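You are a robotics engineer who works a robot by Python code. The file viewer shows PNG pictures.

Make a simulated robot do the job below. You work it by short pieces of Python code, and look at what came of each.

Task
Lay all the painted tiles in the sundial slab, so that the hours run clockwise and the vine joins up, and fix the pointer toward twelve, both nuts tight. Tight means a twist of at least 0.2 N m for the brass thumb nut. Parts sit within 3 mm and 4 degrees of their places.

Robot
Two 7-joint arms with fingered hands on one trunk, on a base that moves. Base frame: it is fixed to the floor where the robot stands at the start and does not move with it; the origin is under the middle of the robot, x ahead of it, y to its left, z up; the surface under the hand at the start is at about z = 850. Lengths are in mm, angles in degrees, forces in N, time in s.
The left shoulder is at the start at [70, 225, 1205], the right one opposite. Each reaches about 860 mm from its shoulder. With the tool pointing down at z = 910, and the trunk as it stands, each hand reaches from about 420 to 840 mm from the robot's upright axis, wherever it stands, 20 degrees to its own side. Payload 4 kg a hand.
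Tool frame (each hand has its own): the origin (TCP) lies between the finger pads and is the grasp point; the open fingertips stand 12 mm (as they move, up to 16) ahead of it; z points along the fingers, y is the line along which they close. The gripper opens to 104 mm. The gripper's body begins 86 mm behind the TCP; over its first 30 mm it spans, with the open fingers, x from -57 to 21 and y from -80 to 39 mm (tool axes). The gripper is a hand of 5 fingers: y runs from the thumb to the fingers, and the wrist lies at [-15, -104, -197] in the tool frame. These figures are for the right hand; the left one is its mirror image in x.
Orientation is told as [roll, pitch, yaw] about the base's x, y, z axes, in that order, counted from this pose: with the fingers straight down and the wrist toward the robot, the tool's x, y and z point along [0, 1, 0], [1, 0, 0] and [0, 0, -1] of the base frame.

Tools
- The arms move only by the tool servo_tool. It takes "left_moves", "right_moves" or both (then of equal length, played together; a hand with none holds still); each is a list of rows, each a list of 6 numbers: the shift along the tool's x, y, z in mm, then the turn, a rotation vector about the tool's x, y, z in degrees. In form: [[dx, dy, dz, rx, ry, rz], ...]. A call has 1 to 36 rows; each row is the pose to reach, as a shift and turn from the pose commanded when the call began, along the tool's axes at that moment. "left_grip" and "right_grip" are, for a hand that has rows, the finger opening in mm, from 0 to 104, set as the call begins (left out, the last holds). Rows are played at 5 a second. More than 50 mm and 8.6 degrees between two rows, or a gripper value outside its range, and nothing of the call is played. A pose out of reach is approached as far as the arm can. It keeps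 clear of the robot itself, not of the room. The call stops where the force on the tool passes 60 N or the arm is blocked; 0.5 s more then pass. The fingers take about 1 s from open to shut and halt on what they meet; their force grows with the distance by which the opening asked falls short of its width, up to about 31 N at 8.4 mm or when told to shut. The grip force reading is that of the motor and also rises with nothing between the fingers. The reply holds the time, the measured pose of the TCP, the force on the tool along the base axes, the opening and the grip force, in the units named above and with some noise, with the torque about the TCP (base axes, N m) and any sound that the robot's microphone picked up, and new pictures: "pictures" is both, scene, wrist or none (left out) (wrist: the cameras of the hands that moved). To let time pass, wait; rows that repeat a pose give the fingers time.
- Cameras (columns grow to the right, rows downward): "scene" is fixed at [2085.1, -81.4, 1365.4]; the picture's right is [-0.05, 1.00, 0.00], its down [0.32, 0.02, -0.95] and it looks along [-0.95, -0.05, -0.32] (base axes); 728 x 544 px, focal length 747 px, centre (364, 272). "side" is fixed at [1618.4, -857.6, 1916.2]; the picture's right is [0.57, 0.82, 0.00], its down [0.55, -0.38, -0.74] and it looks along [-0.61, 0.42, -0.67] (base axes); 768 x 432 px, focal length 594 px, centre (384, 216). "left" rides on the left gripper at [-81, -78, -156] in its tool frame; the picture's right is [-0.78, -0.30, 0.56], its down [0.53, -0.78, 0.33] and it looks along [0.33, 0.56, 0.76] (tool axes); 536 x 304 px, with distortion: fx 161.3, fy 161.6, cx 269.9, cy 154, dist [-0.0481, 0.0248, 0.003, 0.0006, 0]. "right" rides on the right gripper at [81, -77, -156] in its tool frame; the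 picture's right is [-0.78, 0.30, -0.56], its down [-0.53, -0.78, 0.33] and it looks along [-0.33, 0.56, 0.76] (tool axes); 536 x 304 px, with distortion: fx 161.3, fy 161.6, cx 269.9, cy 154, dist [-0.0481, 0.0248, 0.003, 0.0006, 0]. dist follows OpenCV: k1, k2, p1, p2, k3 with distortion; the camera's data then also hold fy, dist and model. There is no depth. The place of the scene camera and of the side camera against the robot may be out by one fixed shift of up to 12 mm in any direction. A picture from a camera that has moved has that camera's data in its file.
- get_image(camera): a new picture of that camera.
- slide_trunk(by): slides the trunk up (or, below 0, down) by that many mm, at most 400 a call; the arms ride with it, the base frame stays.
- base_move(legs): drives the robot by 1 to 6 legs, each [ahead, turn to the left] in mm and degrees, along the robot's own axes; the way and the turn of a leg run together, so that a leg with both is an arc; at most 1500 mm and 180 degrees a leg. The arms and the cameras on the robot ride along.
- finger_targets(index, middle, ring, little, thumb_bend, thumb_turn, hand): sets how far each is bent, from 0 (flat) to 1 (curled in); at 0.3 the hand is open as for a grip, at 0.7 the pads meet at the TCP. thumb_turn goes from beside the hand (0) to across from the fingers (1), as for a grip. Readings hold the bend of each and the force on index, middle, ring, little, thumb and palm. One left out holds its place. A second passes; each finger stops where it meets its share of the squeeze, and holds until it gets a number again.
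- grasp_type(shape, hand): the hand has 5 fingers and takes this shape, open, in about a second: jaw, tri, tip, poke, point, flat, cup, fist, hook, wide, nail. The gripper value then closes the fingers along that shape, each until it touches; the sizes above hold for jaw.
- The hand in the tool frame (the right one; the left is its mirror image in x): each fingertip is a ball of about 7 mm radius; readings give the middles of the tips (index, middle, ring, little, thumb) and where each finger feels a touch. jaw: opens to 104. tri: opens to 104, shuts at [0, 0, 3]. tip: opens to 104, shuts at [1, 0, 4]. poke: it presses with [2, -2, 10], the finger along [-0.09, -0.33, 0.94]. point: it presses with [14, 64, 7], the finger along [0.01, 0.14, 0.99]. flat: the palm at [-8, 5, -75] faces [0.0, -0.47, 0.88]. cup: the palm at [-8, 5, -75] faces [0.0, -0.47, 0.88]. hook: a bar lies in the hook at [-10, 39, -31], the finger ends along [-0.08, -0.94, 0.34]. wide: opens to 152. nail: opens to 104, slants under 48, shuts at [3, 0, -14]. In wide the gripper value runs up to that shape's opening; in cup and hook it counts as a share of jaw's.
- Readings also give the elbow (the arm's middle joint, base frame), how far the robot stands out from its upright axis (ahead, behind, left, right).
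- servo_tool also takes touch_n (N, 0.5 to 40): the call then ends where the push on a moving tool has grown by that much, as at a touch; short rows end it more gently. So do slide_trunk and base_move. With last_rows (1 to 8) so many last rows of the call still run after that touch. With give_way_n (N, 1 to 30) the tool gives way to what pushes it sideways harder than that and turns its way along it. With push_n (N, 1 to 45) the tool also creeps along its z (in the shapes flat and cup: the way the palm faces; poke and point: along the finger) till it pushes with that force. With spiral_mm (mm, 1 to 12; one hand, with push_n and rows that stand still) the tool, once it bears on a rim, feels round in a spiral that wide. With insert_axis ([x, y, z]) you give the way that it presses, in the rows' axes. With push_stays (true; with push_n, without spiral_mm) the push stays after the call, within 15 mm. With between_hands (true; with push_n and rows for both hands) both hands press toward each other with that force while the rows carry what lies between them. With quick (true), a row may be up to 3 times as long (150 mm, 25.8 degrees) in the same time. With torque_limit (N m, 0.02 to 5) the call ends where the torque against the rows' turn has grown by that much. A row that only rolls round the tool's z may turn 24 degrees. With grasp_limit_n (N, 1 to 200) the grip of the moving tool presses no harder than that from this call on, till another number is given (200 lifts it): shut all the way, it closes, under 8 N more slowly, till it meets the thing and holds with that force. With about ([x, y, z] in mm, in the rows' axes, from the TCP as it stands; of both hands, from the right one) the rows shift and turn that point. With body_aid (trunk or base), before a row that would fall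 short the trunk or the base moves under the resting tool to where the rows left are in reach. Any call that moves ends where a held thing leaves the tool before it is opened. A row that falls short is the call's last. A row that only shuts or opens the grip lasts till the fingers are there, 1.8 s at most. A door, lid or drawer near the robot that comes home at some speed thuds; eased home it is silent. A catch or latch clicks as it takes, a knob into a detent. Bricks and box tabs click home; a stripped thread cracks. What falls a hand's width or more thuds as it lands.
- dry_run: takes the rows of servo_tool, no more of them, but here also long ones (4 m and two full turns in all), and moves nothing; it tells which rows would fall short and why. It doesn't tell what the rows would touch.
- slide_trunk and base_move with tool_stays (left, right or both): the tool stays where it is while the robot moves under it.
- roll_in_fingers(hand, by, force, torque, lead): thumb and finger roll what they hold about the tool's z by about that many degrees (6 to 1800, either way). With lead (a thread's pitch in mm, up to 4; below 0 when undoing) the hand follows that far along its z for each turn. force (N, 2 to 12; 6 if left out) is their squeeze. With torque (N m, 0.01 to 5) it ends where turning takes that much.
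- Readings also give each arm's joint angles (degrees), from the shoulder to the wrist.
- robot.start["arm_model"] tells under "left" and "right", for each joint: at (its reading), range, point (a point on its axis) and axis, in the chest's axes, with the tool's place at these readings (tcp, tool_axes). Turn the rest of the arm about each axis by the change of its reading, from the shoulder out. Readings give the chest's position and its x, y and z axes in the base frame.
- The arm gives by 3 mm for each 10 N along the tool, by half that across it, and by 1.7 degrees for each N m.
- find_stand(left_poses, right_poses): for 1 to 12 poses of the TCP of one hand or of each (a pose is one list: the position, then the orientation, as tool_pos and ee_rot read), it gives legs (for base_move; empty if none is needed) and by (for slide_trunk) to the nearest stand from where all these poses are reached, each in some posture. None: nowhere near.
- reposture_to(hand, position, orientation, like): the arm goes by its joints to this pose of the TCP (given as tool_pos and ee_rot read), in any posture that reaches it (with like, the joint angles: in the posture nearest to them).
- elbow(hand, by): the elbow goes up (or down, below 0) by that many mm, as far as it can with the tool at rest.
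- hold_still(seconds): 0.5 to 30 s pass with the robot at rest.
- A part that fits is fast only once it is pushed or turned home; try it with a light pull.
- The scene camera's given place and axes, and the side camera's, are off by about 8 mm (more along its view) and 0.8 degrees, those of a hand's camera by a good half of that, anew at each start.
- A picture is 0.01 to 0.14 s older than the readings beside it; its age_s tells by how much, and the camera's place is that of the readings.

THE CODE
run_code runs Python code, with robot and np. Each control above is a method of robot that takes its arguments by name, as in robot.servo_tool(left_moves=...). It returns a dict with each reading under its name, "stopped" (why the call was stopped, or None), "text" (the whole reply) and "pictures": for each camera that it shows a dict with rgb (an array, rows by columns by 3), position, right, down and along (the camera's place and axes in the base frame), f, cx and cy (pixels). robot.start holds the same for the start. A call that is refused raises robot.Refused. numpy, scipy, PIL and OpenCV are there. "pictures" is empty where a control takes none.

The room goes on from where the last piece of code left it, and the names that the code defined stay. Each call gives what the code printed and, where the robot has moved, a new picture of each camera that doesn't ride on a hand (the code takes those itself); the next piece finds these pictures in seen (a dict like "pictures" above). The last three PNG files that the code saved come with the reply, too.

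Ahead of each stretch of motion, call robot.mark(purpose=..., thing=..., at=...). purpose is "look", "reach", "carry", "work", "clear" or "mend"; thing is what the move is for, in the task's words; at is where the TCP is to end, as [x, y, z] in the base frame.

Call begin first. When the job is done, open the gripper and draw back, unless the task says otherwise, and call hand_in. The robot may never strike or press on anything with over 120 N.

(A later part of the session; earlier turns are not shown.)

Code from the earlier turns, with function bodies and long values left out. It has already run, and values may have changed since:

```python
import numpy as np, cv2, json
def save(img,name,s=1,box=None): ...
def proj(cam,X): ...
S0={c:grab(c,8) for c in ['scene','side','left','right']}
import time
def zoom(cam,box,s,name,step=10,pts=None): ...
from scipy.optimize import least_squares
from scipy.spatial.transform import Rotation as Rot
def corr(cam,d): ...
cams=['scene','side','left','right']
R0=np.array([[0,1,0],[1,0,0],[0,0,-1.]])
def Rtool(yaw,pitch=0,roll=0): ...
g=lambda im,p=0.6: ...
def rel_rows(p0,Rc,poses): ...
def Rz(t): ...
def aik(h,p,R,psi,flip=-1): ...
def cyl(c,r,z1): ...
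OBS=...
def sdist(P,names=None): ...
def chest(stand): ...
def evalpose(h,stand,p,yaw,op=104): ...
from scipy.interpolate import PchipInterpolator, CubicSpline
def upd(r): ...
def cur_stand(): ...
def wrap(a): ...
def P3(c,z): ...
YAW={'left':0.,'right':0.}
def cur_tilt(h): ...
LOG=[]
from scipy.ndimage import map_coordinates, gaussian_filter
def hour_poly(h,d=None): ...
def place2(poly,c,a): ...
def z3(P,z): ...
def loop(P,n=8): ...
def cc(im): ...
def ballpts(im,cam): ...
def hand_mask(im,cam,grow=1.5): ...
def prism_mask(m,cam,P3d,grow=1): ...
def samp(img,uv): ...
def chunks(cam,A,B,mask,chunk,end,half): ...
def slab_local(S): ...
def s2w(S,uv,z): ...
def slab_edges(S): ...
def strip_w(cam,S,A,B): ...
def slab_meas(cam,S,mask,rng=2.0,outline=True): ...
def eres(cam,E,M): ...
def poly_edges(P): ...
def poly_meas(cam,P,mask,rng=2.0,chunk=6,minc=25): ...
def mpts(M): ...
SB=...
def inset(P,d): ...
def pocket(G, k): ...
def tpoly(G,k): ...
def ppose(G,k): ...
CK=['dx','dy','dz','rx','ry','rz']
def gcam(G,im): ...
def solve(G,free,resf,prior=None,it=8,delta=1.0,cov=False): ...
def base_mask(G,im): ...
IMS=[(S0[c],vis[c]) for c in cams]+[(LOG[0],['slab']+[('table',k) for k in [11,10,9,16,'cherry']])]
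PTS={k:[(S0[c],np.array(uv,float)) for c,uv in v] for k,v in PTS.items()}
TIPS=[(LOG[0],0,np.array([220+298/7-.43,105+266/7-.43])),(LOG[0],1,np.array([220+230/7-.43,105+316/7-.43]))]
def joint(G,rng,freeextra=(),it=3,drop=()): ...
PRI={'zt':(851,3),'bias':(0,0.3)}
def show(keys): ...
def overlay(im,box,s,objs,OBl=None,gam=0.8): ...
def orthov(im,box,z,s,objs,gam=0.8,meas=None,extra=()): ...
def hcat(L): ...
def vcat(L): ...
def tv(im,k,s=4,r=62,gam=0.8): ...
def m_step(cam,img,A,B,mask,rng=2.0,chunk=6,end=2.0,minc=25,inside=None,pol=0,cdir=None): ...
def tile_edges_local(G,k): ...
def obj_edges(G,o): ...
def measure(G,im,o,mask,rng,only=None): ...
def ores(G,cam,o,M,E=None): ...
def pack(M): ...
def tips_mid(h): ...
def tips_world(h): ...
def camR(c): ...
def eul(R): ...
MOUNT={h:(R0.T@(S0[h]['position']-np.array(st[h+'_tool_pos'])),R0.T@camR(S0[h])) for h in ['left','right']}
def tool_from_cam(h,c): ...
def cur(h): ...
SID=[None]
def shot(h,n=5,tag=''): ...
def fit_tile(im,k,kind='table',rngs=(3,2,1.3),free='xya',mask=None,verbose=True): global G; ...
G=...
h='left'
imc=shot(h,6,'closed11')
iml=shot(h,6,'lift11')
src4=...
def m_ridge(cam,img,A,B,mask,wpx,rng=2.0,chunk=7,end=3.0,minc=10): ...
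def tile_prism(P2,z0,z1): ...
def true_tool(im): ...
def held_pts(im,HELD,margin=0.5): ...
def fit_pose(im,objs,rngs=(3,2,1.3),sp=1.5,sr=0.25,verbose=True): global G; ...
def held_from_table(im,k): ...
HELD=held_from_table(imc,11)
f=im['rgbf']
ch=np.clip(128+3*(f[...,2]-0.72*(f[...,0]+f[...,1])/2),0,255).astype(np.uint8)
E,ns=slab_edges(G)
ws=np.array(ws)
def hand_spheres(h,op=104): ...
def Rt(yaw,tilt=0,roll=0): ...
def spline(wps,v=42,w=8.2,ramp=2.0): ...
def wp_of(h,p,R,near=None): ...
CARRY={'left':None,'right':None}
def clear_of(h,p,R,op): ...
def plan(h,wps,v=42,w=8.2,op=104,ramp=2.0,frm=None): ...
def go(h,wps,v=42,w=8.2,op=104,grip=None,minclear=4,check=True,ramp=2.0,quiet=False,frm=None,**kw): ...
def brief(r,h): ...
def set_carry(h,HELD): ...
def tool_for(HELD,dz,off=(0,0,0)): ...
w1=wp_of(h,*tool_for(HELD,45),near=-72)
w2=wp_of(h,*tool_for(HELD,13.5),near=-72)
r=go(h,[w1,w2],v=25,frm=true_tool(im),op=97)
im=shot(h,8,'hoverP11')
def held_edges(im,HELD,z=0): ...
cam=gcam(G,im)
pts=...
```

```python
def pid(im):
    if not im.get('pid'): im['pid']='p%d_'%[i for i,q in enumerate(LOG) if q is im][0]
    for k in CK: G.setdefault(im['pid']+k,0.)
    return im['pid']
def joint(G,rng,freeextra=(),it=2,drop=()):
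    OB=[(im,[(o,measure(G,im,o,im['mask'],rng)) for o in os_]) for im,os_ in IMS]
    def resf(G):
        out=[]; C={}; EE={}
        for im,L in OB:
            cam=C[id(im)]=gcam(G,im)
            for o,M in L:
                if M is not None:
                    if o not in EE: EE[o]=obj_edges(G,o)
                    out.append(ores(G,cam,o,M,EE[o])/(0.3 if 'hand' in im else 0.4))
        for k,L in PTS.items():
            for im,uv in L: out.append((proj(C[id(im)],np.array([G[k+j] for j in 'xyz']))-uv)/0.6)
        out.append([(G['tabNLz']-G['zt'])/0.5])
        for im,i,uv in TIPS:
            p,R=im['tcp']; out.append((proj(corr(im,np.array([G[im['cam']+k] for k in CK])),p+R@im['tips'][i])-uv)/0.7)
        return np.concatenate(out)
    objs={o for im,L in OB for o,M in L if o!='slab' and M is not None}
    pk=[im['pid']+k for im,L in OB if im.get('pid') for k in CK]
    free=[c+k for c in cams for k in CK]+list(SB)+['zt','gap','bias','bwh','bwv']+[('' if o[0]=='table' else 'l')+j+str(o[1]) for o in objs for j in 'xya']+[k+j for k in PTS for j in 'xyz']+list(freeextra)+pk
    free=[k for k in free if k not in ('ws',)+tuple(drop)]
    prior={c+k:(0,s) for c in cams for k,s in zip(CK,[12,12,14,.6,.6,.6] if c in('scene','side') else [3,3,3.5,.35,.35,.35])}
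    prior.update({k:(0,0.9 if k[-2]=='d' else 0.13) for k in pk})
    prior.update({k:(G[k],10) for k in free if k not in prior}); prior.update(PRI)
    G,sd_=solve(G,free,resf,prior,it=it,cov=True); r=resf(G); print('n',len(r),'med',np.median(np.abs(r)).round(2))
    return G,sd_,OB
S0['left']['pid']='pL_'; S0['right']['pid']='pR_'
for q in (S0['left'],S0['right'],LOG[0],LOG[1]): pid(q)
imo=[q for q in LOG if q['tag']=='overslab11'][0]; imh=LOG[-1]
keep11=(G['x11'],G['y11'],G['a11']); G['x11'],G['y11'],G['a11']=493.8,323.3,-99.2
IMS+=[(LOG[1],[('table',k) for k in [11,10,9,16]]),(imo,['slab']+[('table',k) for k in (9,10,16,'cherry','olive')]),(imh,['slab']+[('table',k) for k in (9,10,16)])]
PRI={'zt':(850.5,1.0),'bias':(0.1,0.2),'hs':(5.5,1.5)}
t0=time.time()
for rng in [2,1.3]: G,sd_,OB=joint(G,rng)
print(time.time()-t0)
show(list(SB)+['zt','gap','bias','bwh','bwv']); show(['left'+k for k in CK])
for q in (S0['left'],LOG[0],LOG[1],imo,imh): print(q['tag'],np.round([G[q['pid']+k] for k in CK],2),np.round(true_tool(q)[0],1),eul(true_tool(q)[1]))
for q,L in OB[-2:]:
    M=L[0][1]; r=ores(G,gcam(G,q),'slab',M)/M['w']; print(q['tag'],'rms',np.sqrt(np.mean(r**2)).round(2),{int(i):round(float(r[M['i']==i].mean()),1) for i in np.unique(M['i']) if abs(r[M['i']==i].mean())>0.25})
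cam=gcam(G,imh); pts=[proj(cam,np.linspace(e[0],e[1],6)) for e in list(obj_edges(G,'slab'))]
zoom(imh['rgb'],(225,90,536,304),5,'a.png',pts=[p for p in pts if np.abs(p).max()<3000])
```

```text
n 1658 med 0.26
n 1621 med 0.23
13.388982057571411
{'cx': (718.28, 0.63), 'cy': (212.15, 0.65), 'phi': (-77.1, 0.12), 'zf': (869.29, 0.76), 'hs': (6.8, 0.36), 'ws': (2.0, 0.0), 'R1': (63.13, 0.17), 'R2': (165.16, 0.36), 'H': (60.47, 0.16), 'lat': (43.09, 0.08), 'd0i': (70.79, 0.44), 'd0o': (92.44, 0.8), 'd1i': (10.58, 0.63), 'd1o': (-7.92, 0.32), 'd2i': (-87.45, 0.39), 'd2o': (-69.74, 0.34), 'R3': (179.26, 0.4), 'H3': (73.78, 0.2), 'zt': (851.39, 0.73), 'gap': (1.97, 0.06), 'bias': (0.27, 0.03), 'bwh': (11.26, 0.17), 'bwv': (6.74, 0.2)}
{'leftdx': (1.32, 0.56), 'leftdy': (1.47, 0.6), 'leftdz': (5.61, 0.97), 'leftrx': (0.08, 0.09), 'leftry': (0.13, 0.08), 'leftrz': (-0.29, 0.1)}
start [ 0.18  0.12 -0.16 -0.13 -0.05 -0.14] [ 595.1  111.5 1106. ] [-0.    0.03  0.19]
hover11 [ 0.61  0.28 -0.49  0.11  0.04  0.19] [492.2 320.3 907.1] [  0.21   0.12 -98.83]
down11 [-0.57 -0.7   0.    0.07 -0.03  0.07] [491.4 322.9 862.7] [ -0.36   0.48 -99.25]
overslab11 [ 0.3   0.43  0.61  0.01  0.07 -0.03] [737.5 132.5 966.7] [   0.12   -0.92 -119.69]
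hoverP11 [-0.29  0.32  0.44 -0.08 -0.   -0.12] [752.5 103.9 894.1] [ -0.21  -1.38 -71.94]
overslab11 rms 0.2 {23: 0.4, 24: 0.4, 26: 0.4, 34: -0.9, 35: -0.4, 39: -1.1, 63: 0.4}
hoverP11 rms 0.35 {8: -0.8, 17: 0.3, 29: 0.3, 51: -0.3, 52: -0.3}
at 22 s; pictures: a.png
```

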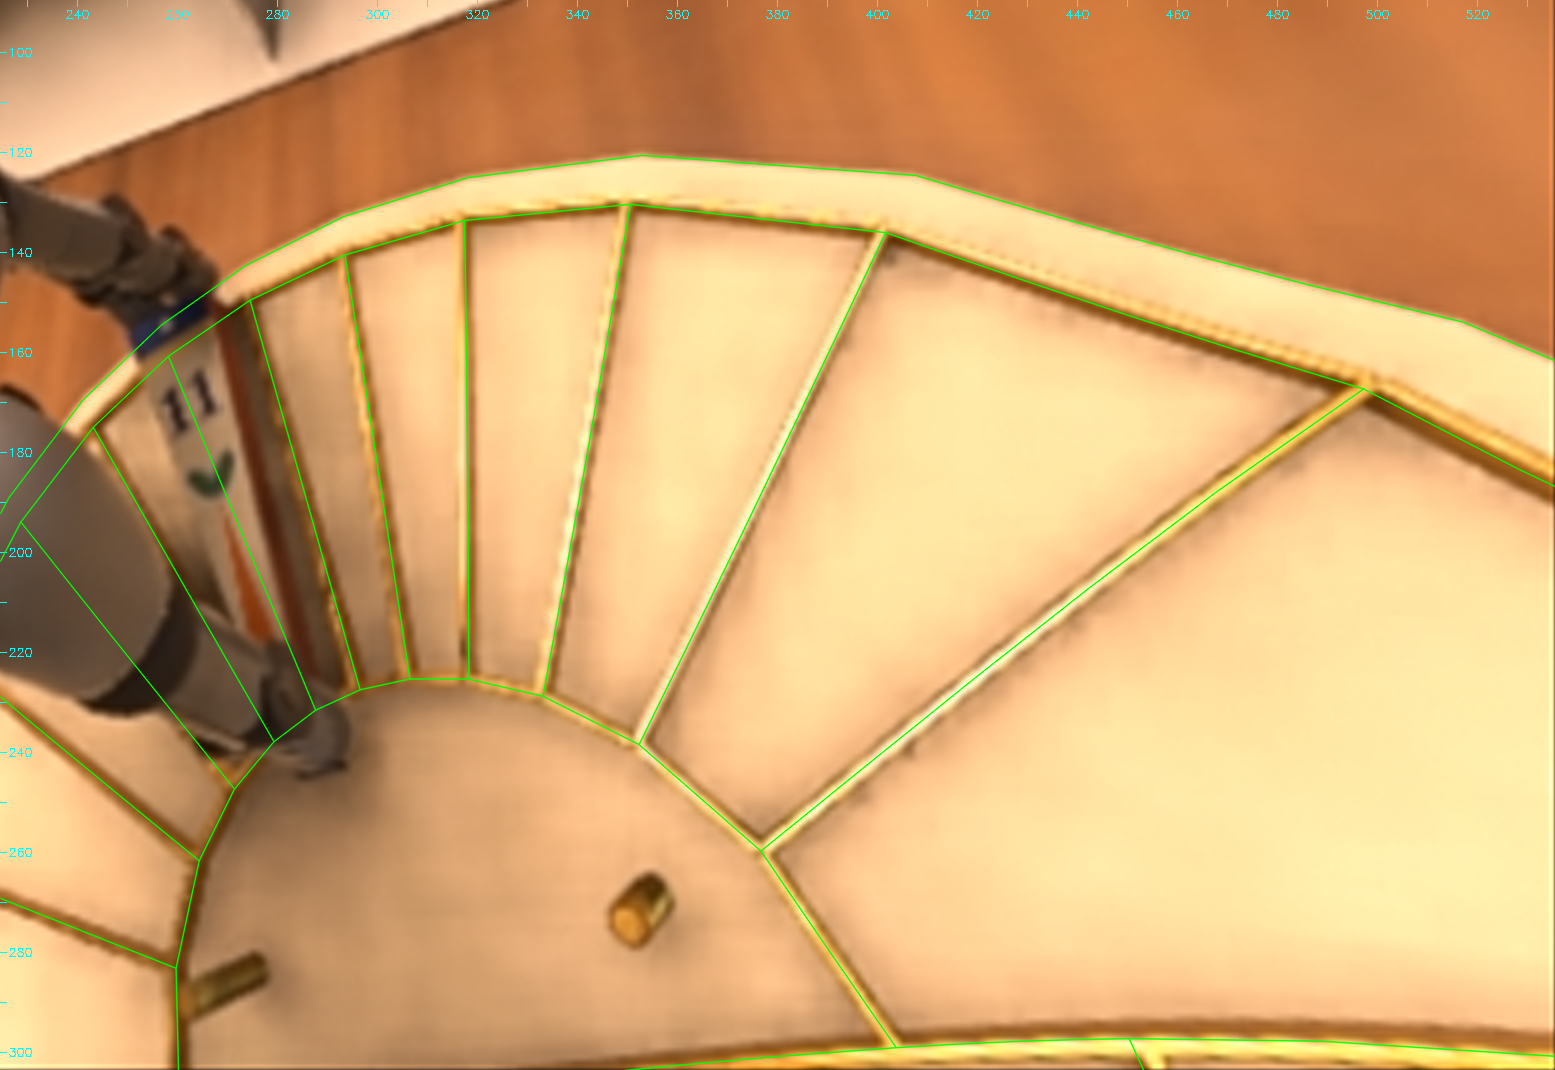

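```python
src5=r'''
TEX={}
def featimg(im):
    f=np.log(im['rgbf']+25.).astype(np.float32); return f
def make_tex(im,k,ins=1.6,step=0.7):
    P=inset(tpoly(G,k),ins); lo=P.min(0); hi=P.max(0); xs=np.arange(lo[0],hi[0],step); ys=np.arange(lo[1],hi[1],step); X,Y=np.meshgrid(xs,ys,indexing='ij'); L=np.stack([X,Y],-1)
    t=np.roll(P,-1,0)-P; d=L[:,:,None]-P; ok=((t[:,0]*d[...,1]-t[:,1]*d[...,0])>=0).all(-1)
    cam=gcam(G,im); Wp=z3(place2(L.reshape(-1,2),(G[f'x{k}'],G[f'y{k}']),G[f'a{k}']),G['zt']+G['th']).reshape(L.shape[:2]+(3,)); uv=proj(cam,Wp)
    m=im.get('mask0',im['mask']); q=np.round(uv).astype(int); ok&=m[np.clip(q[...,1],0,303),np.clip(q[...,0],0,535)]==0
    TEX[k]=dict(L=L,ok=ok,val=bsamp(featimg(im),uv))
def bsamp(f,uv): return np.stack([map_coordinates(f[...,c],[uv[...,1],uv[...,0]],order=3,mode='nearest') for c in range(3)],-1)
from scipy.ndimage import spline_filter
def hp(v,ok,sig=9):
    w=gaussian_filter(ok.astype(float),sig)+1e-6
    return v-np.stack([gaussian_filter(v[...,c]*ok,sig)/w for c in range(3)],-1)
def fit_held(im,HELD,sz=0.01,st=0.01,verbose=True,mask=None):
    k,pt,Rh=HELD; T=TEX[k]; cam=gcam(G,im); p,R=true_tool(im); L3=np.concatenate([T['L'],np.zeros(T['L'].shape[:2]+(1,))],-1)
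    f=featimg(im); F=[spline_filter(f[...,c],3,mode='nearest') for c in range(3)]
    def pose(x): return pt+Rh@x[:3],Rh@Rot.from_euler('zyx',x[3:],degrees=True).as_matrix()
    def uvs(x): a,B=pose(x); return proj(cam,p+(a+L3@B.T)@R.T)
    m=im.get('mask0',im['mask']) if mask is None else mask; q=np.round(uvs(np.zeros(6))).astype(int); ok=T['ok']&(m[q[...,1],q[...,0]]==0)
    ref=hp(T['val'],ok)[ok].ravel(); ref=ref/ref.std(); sg=np.array([3,3,sz,3,st,st])
    def res(x):
        uv=uvs(x); v=np.stack([map_coordinates(F[c],[uv[...,1],uv[...,0]],order=3,prefilter=False,mode='nearest') for c in range(3)],-1)
        v=hp(v,ok)[ok].ravel(); return np.concatenate([(v/v.std()-ref)*0.35,x/sg])
    s=least_squares(res,np.zeros(6),diff_step=None,x_scale=np.minimum(sg,1)); e=s.fun[:-6]/0.35
    if verbose: print('held fit',im['tag'],'dx dy dz da dpitch droll',np.round(s.x,2),'ncc %.3f'%(1-0.5*np.mean(e**2)),'n',ok.sum())
    return (k,)+pose(s.x)
def tile_err(im,HELD):
    k,pt,Rh=HELD; p,R=true_tool(im); c,a=ppose(G,k); Rw=Rz(np.radians(a)); d=Rw.T@(p+R@pt-P3(c,G['zf']+G['th']))
    return np.round(d,2),np.round(Rot.from_matrix(Rw.T@R@Rh).as_euler('zyx',degrees=True),2)
'''
exec(src5); open('lib5.py','w').write(src5)
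make_tex(LOG[0],11); G['x11'],G['y11'],G['a11']=keep11
fit_tile(imc,11); HELD=held_from_table(imc,11); print(np.round(HELD[1],2))
H0=fit_held(imc,HELD); print(np.round(H0[1],2))
for q in (imc,iml,imo,imh):
    if q is imo and 'mask0' not in q: q['mask0']=hand_mask(q,gcam(G,q))
    H1=fit_held(q,H0); H2=fit_held(q,H0,sz=1,st=1)
print(tile_err(imh,H1),tile_err(imh,H2))
cam=gcam(G,imh); E,ns=slab_edges(G); A_=[];b_=[]
for A,B in E[:ns]:
    w=strip_w(cam,G,A,B)
    if not w<14: continue
    for m in m_ridge(cam,imh['rgbf'],A,B,imh['mask'],w,1.5,end=2+w/2):
        M_=A+(B-A)*m[0]; d=(B-A)/np.linalg.norm(B-A); n=np.cross(d,[0,0,1.]); uv=proj(cam,np.array([M_,M_+n,M_+[0,0,1]]))
        A_.append([abs((uv[1]-uv[0])@m[2]),abs((uv[2]-uv[0])@m[2])]); b_.append(m[4])
A_=np.array(A_);b_=np.array(b_); print('ws,hs',least_squares(lambda x:A_@x-b_,[2,5],loss='soft_l1',f_scale=0.3).x,len(b_))
o=np.argsort(A_[:,1]/A_[:,0]); print(np.round(np.c_[A_,b_][o][::7],2).tolist())
HELD=H1
pts=[proj(cam,np.linspace(e[0],e[1],6)) for e in list(held_edges(imh,HELD))+list(held_edges(imh,HELD,-G['th'])[[0,2]])]
caml=gcam(G,iml); pts2=[proj(caml,np.linspace(e[0],e[1],6)) for e in list(held_edges(iml,HELD))+list(held_edges(iml,HELD,-G['th'])[[0,2]])]
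save(hcat([zoom(g(imh['rgb'],0.7),(240,135,305,240),10,None,pts=pts),zoom(g(iml['rgb'],0.7),(240,135,305,240),10,None,pts=pts2)]),'a.png')
```

```text
table 11 [(np.float64(498.19), np.float64(-0.21), np.float64(0.14)), (np.float64(321.79), np.float64(-1.74), np.float64(0.33)), (np.float64(-101.71), np.float64(0.11), np.float64(0.3))] n 21 rms 0.10
[1.24 1.38 0.36]
held fit closed11 dx dy dz da dpitch droll [-0.18  0.4   0.   -0.36 -0.    0.  ] ncc 0.966 n 2102
[1.63 1.2  0.35]
held fit closed11 dx dy dz da dpitch droll [ 0.    0.01  0.   -0.02 -0.    0.  ] ncc 0.966 n 2083
held fit closed11 dx dy dz da dpitch droll [-0.08 -0.02  0.05 -0.17 -0.31  0.71] ncc 0.968 n 2083
held fit lift11 dx dy dz da dpitch droll [-0.25 -0.04  0.    0.07 -0.    0.  ] ncc 0.965 n 2097
held fit lift11 dx dy dz da dpitch droll [-0.28 -0.02 -0.04 -0.1  -0.33  0.58] ncc 0.966 n 2097
held fit overslab11 dx dy dz da dpitch droll [-1.37  0.43  0.   -0.29 -0.    0.  ] ncc 0.955 n 2099
held fit overslab11 dx dy dz da dpitch droll [-1.33  0.47 -0.07 -0.33 -0.08  0.59] ncc 0.956 n 2099
held fit hoverP11 dx dy dz da dpitch droll [-1.38  0.41  0.   -0.2  -0.    0.  ] ncc 0.958 n 2051
held fit hoverP11 dx dy dz da dpitch droll [-1.29  0.51 -0.18 -0.28 -0.16  0.36] ncc 0.958 n 2051
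(array([-0.33,  0.94, 14.43]), array([-0.27, -0.25, -0.03])) (array([-0.24,  1.04, 14.25]), array([-0.35, -0.4 ,  0.34]))
ws,hs [2.34680359 3.92251406] 109
[[1.09, 0.02, 3.71], [1.06, 0.1, 3.1], [1.43, 0.17, 4.77], [1.04, 0.25, 1.84], [1.1, 0.26, 1.66], [0.92, 0.31, 1.8], [0.91, 0.35, 3.55], [0.76, 0.31, 3.22], [0.88, 0.36, 3.78], [1.2, 0.55, 3.29], [0.83, 0.39, 3.51], [1.75, 0.84, 7.56], [1.85, 0.89, 8.26], [0.97, 0.48, 3.14], [0.79, 0.5, 3.85], [0.46, 0.62, 3.75]]
at 22 s; pictures: a.png
```

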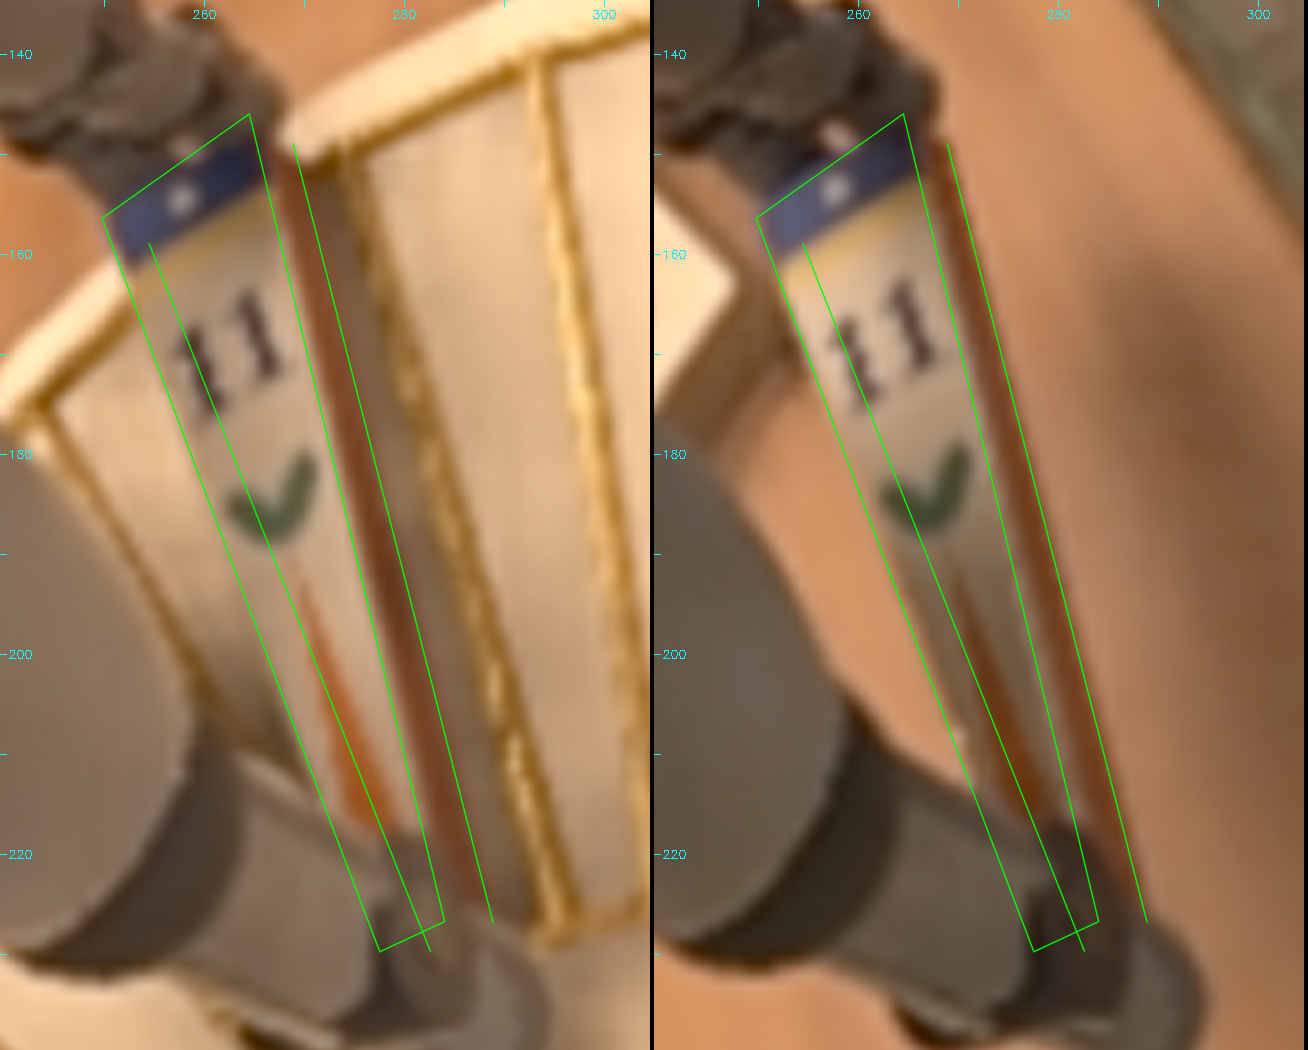

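```python
src=open('lib4.py').read().replace("if abs(off)>rng or b-a>wpx*1.5+2.5: continue","if abs(off)>rng or b-a>wpx*1.4+1.8 or b-a<wpx*0.7: continue"); open('lib4.py','w').write(src); exec(src)
G['ws']=2.5
Ms=fit_pose(imh,['slab'],rngs=(1.3,1.3),sp=0.8,sr=0.12); print(tile_err(imh,HELD))
r=go(h,[wp_of(h,*tool_for(HELD,10.5)),wp_of(h,*tool_for(HELD,-1))],v=2.5,ramp=1,frm=true_tool(imh),op=97,touch_n=2.0,check=False)
print(r.get('left_touch'),r['left_moment'])
def look_slab(h,tag,HELD=None,n=8,objs=('slab',),sp=0.8,sr=0.12):
    im=shot(h,n,tag); im['mask0']=im['mask'].copy(); cam=gcam(G,im)
    if HELD is not None: prism_mask(im['mask'],cam,held_pts(im,HELD),2); im['maskh']=im['mask'].copy()
    for k in LAID: prism_mask(im['mask'],cam,tile_prism(place2(tpoly(G,k),*ppose(G,k)),G['zf'],G['zf']+G['th']),1)
    fit_pose(im,list(objs),sp=sp,sr=sr); return im
LAID=[]
im=look_slab(h,'touchP11',HELD); HELD=fit_held(im,HELD); print(tile_err(im,HELD))
def view_place(im,HELD,box=(235,130,315,250),s=8):
    cam=gcam(G,im); pts=[proj(cam,np.linspace(e[0],e[1],6)) for e in list(obj_edges(G,'slab')[:50])+(list(held_edges(im,HELD)) if HELD else [])]
    return hcat([zoom(g(im['rgb'],0.7),box,s,None),zoom(g(im['rgb'],0.7),box,s,None,pts=[p for p in pts if np.abs(p).max()<3000])])
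save(view_place(im,HELD),'a.png')
```

```text
pose fit hoverP11 n 84 rms 0.17 tool [752.4 103.9 893.8] [ -0.15  -1.37 -71.94] shift [ 0.4  0.4 -0.6] sd [0.2  0.26 0.15 0.08 0.06 0.05]
(array([-0.39,  0.86, 14.22]), array([-0.27, -0.24,  0.03]))
rows 7 clear (43.3, 'stud1', 0.0) t 23.5 stopped in row 6 (left hand): the force on the tool changed by as much as was asked; the c | [752.7 101.7 886.1] yaw -71.6 read [754.9, 102.4, 884.8] F [-1.0, 0.0, -0.6] gap 94.4 ff [8.8, 4.6, 12.8] q [ 21  48 -21  92  76 -67 -42] elb [ 468  367 1058] 
[[-8.9, 47.3, -0.4], [8.7, 47.9, 4.9], None, None, [0.0, -50.0, -1.8]] [-0.01, 0.01, 0.01]
pose fit touchP11 n 92 rms 0.20 tool [752.8 102.1 885.1] [ 5.00e-02 -9.10e-01 -7.16e+01] shift [ 0.   0.4 -0.9] sd [0.19 0.26 0.13 0.08 0.06 0.05]
held fit touchP11 dx dy dz da dpitch droll [-0.48  0.09  0.   -0.48 -0.   -0.  ] ncc 0.959 n 2092
(array([0.94, 0.77, 5.53]), array([-0.4 ,  0.22,  0.23]))
at 23 s; pictures: scene, side, a.png
```

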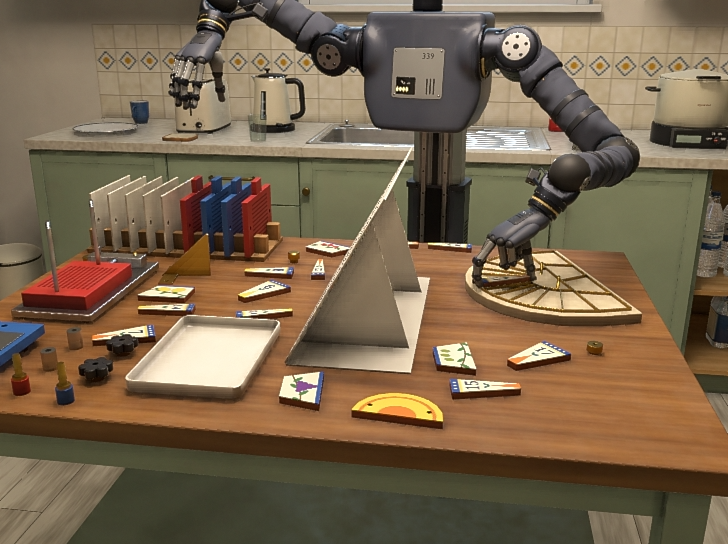

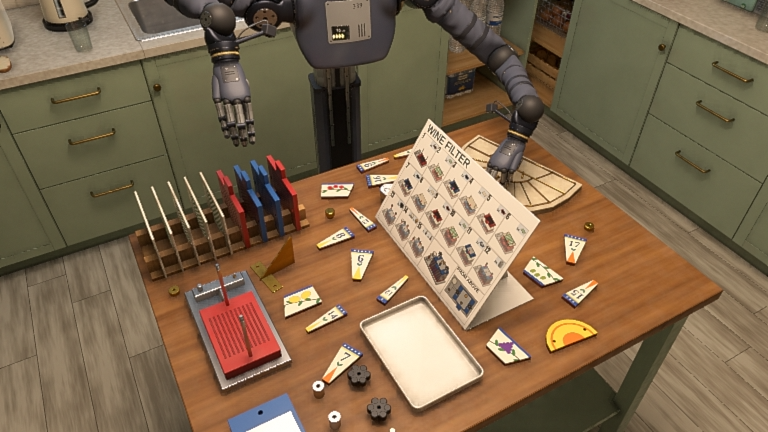

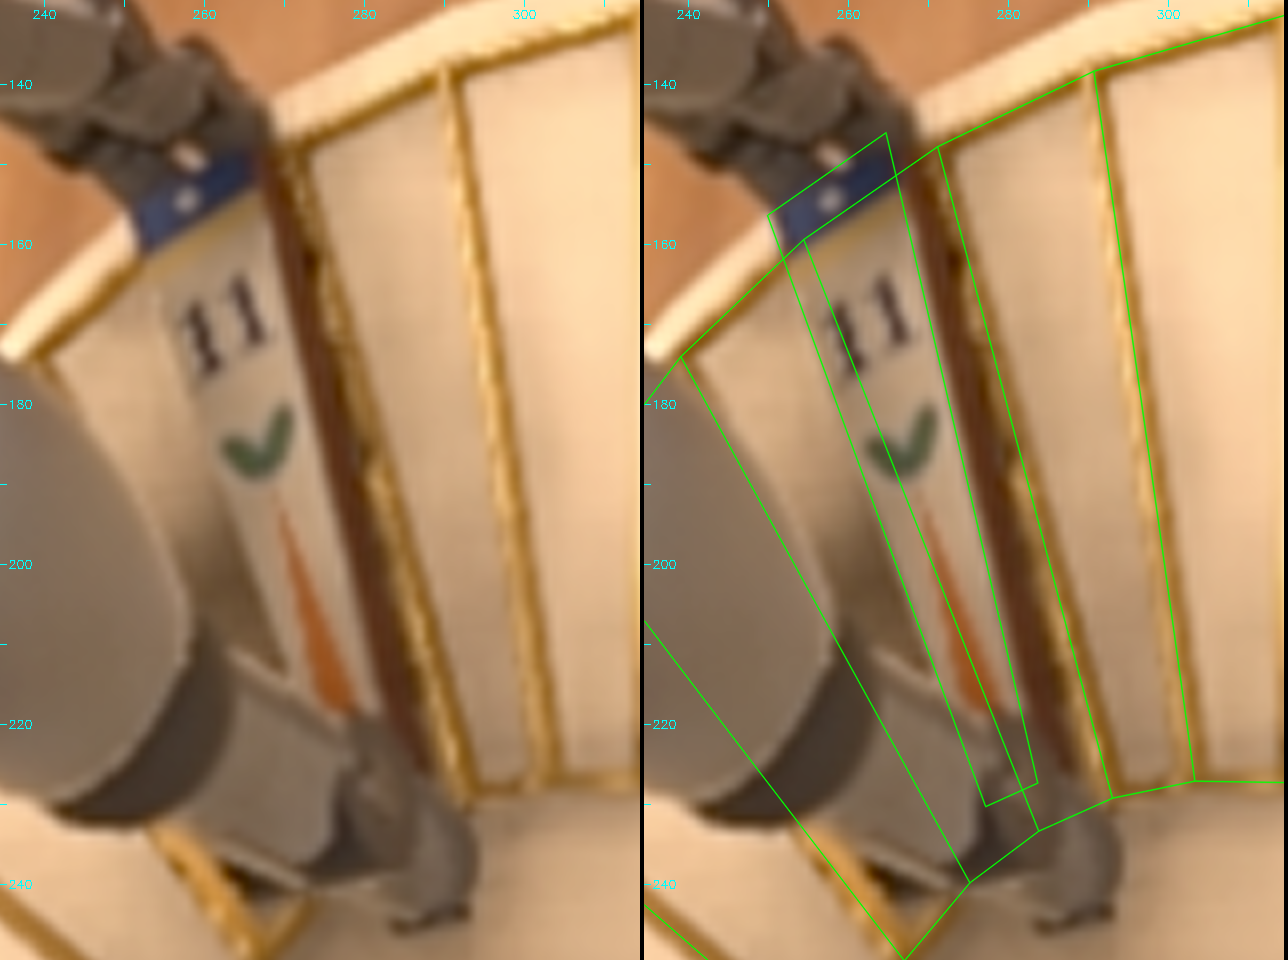

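```python
e,_=tile_err(im,HELD)
r=go(h,[wp_of(h,*tool_for(HELD,e[2]-0.3))],v=2.5,ramp=1,frm=true_tool(im),op=97,check=False)
print(r.get('left_touch'),r['left_moment'])
im=look_slab(h,'touchP11b',HELD); HELD=fit_held(im,HELD); print(tile_err(im,HELD))
save(view_place(im,HELD),'a.png')
```

```text
rows 1 clear (44.1, 'stud1', 0.0) t 24.1  | [752.6 103.5 884.7] yaw -71.3 read [753.6, 103.9, 885.0] F [-0.1, -0.4, -0.3] gap 93.4 ff [8.6, 5.2, 12.8] q [ 20  48 -21  92  76 -66 -42] elb [ 465  372 1059] 
[[-8.4, 48.0, 0.3], [8.6, 47.6, 5.4], None, None, [0.2, -50.1, -2.6]] [-0.02, 0.0, -0.02]
pose fit touchP11b n 88 rms 0.20 tool [752.  103.2 885.2] [ -0.08  -1.56 -71.08] shift [-0.6 -0.3  0.5] sd [0.19 0.24 0.13 0.08 0.06 0.05]
held fit touchP11b dx dy dz da dpitch droll [ 0.28  0.34  0.    0.   -0.    0.  ] ncc 0.965 n 2051
(array([-0.04,  0.67,  5.62]), array([ 0.12, -0.44,  0.11]))
at 24 s; pictures: scene, side, a.png
```

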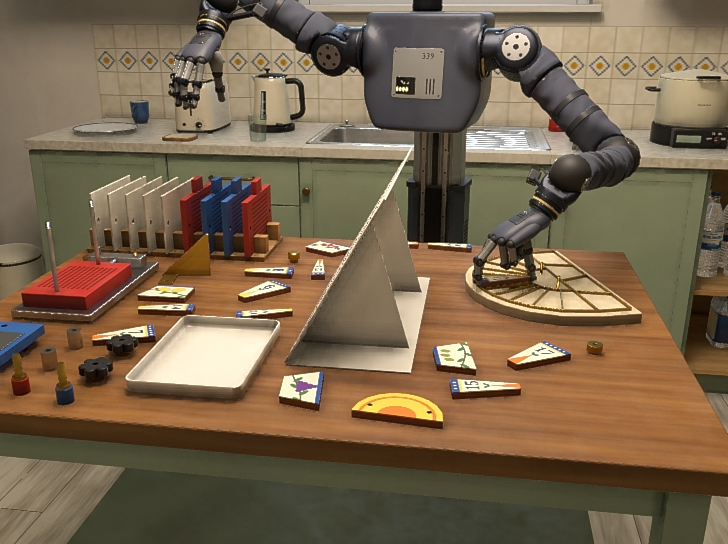

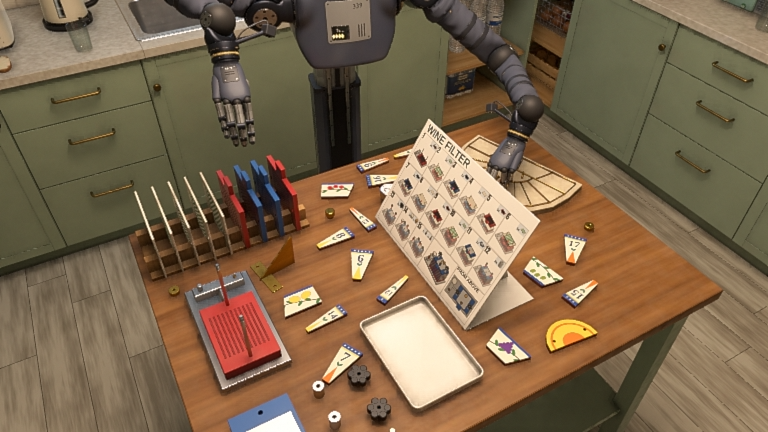

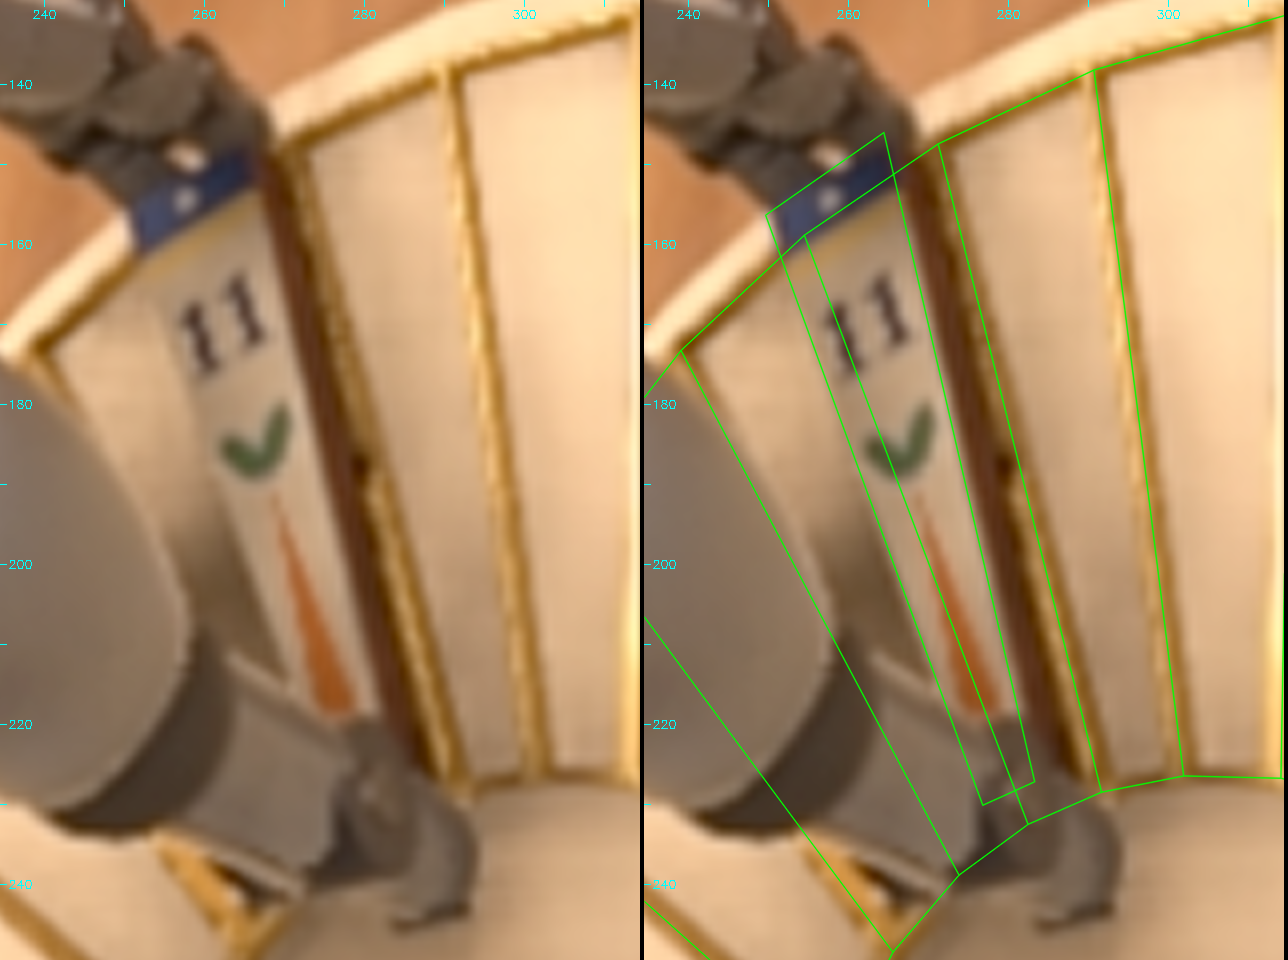

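```python
robot.mark(purpose='clear',thing='hour tile 11',at=[round(v) for v in cur(h)[0]+[0,0,40]])
r=upd(robot.servo_tool(left_moves=[[0]*6],left_grip=104)); brief(r,h)
def check_laid(im,k,verbose=True):
    p,R=true_tool(im); c,a=ppose(G,k); H=(k,R.T@(P3(c,G['zf']+G['th'])-p),R.T@Rz(np.radians(a)))
    H=fit_held(im,H,sz=3,st=3,verbose=verbose); e=tile_err(im,H); print('laid',k,e); return H
LAID.append(11); set_carry(h,None)
im=look_slab(h,'rel11'); Hl=check_laid(im,11)
save(view_place(im,Hl),'a.png')
```

```text
t 29.2  | [752.5 104.7 884.7] yaw -71.3 read [753.4, 105.6, 883.4] F [-0.2, -0.2, -0.1] gap 94.5 ff [0.0, 0.0, 0.0] q [ 21  48 -21  92  76 -67 -42] elb [ 465  372 1059] 
pose fit rel11 n 87 rms 0.19 tool [752.3 104.  885. ] [-3.000e-02 -1.290e+00 -7.123e+01] shift [-0.2 -0.7  0.3] sd [0.19 0.25 0.14 0.08 0.06 0.05]
held fit rel11 dx dy dz da dpitch droll [ 0.43  0.98  0.69 -0.39 -0.62 -0.52] ncc 0.969 n 2428
laid 11 (array([0.43, 0.98, 0.69]), array([-0.39, -0.62, -0.52]))
at 31 s; pictures: scene, side, a.png
```

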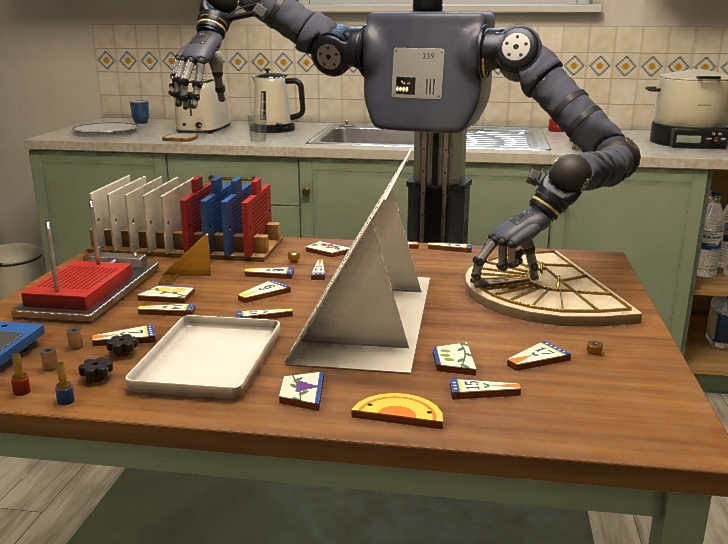

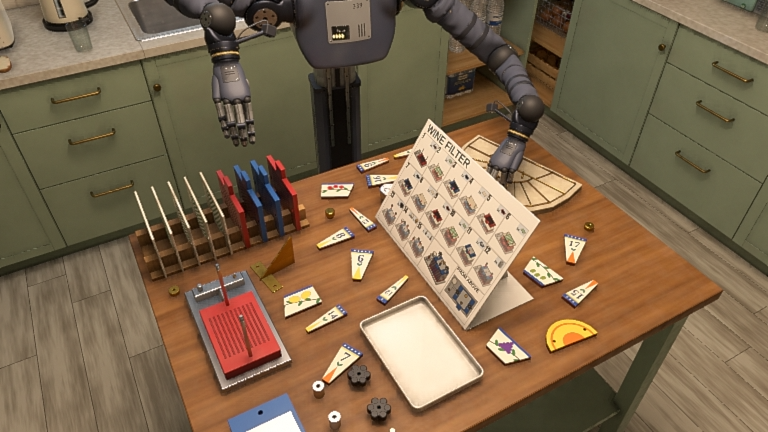

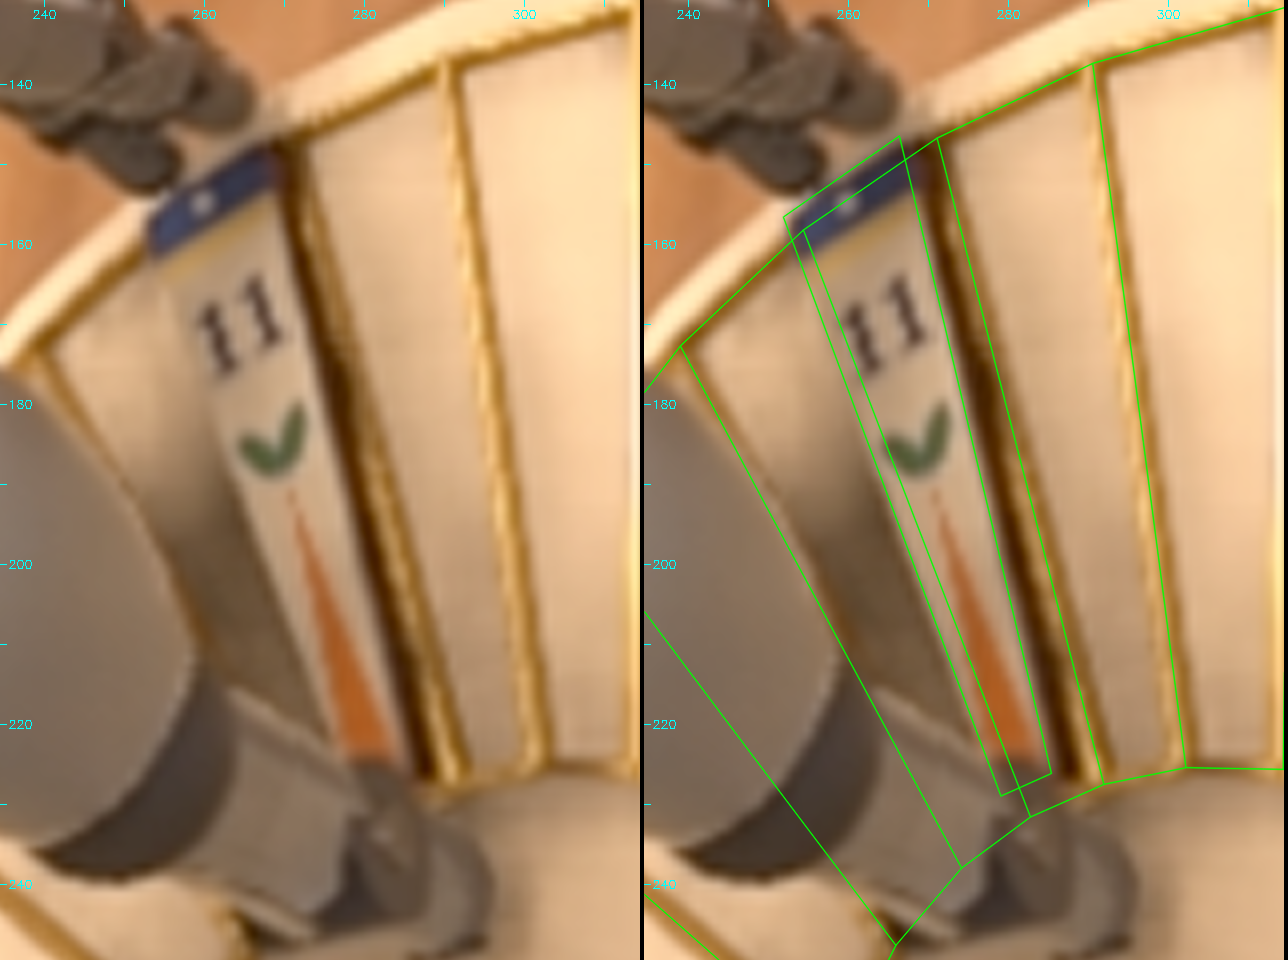

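```python
def tpose(k): return np.array([G[f'x{k}'],G[f'y{k}']]),G[f'a{k}']
def dry_wps(h,wps,v=150,w=25):
    S,poses,cl,(p0,Rc)=plan(h,wps,v,w,ramp=1)
    poses=poses[:36]
    r=robot.dry_run(**{h+'_moves':rel_rows(p0,Rc,poses)}); return len(S),cl,r['text'].split('\n')[0][:230]
TILT=-1.0
p,R=cur(h); c,a=tpose(10); c2,a2=ppose(G,10)
print(dry_wps(h,[(p+[0,0,35],-71,TILT),(P3((590,70),945),0,TILT),(P3(c,905),a,TILT),(P3(c,862),a,TILT)]))
print(dry_wps(h,[(p+[0,0,35],-71,TILT),(P3((590,120),945),-170,TILT),(P3(c,905),a-360,TILT),(P3(c,862),a-360,TILT)]))
c,a=tpose(9); c2,a2=ppose(G,9)
print(dry_wps(h,[(p+[0,0,35],-71,TILT),(P3((560,40),940),-85,TILT),(P3(c,905),a,TILT),(P3(c,862),a,TILT),(P3(c,905),a,TILT),(P3((560,40),940),-75,TILT),(P3(c2,920),a2,TILT),(P3(c2,884),a2,TILT)]))
stand=cur_stand(); print(stand)
c,a=tpose(10)
for f in np.linspace(0,1,6): print(round(f,1),evalpose('left',stand,P3(np.array([752,103])*(1-f)+c*f,930),-71*(1-f)+a*f))
print(evalpose('left',stand,P3(c,862),a))
for psi in (45,60,75,90,105):
    cb,Rb=chest(stand); o=aik('left',Rb.T@(P3(c,862)-cb),Rb.T@Rtool(a),psi); o2=aik('left',Rb.T@(p+[0,0,40]-cb),Rb.T@R,psi); print(psi,np.round(o[0]),np.round(cb+Rb@o[2]),'| here',np.round(o2[0]),np.round(cb+Rb@o2[2]))
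```

```text
(8, (25.0, 'stud2', 0.13), 'left hand would fall short: row 4, 5, 6, 7, 8 (row 4: joint 4 at its end (1 is at the shoulder); short by 9.0 mm and 4.0 degrees; another posture of the arm reaches the last pose; with body_aid the robot looks for a place from whi')
(10, (26.1, 'stud2', 0.14), 'left hand would fall short: row 9, 10 (row 9: joint 4 at its end (1 is at the shoulder); short by 20.0 mm and 171.0 degrees; another posture of the arm reaches the last pose; with body_aid the robot looks for a place from which th')
(7, (21.7, 'stud1', 0.97), 'every row is in reach')
(166.3, -25.8, np.float64(-17.583366488560305), 1265.1)
0.0 (454, '..o.ooooooo')
0.2 (353, '..--.oooo--')
0.4 (283, '.....ooo---')
0.6 (266, '....ooo....')
0.8 (289, '...+++.....')
1.0 (320, '..oooo.....')
(354, '....ooo....')
45 [ 100.   -6. -143.  120.   97.  -67. -148.] [ 596.   25. 1305.] | here [-64. 127.  23.  96. 167. -18. -81.] [ 563.  355. 1339.]
60 [  92.    4. -135.  120.   90.  -81. -147.] [ 618.   74. 1260.] | here [ 105.   62. -137.   96.  131.  -24.  -53.] [ 545.  389. 1294.]
75 [  82.   12. -126.  120.   83.  -94. -148.] [ 623.  119. 1208.] | here [  84.   68. -108.   96.  111.  -34.  -41.] [ 526.  409. 1243.]
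90 [  71.   18. -115.  120.   76. -107. -150.] [ 611.  159. 1152.] | here [ 55.  68. -71.  96.  98. -45. -37.] [ 506.  415. 1188.]
105 [  58.   22. -102.  120.   67. -120. -155.] [ 584.  189. 1096.] | here [ 34.  61. -41.  96.  88. -57. -36.] [ 489.  405. 1133.]
at 34 s; pictures: scene, side
```

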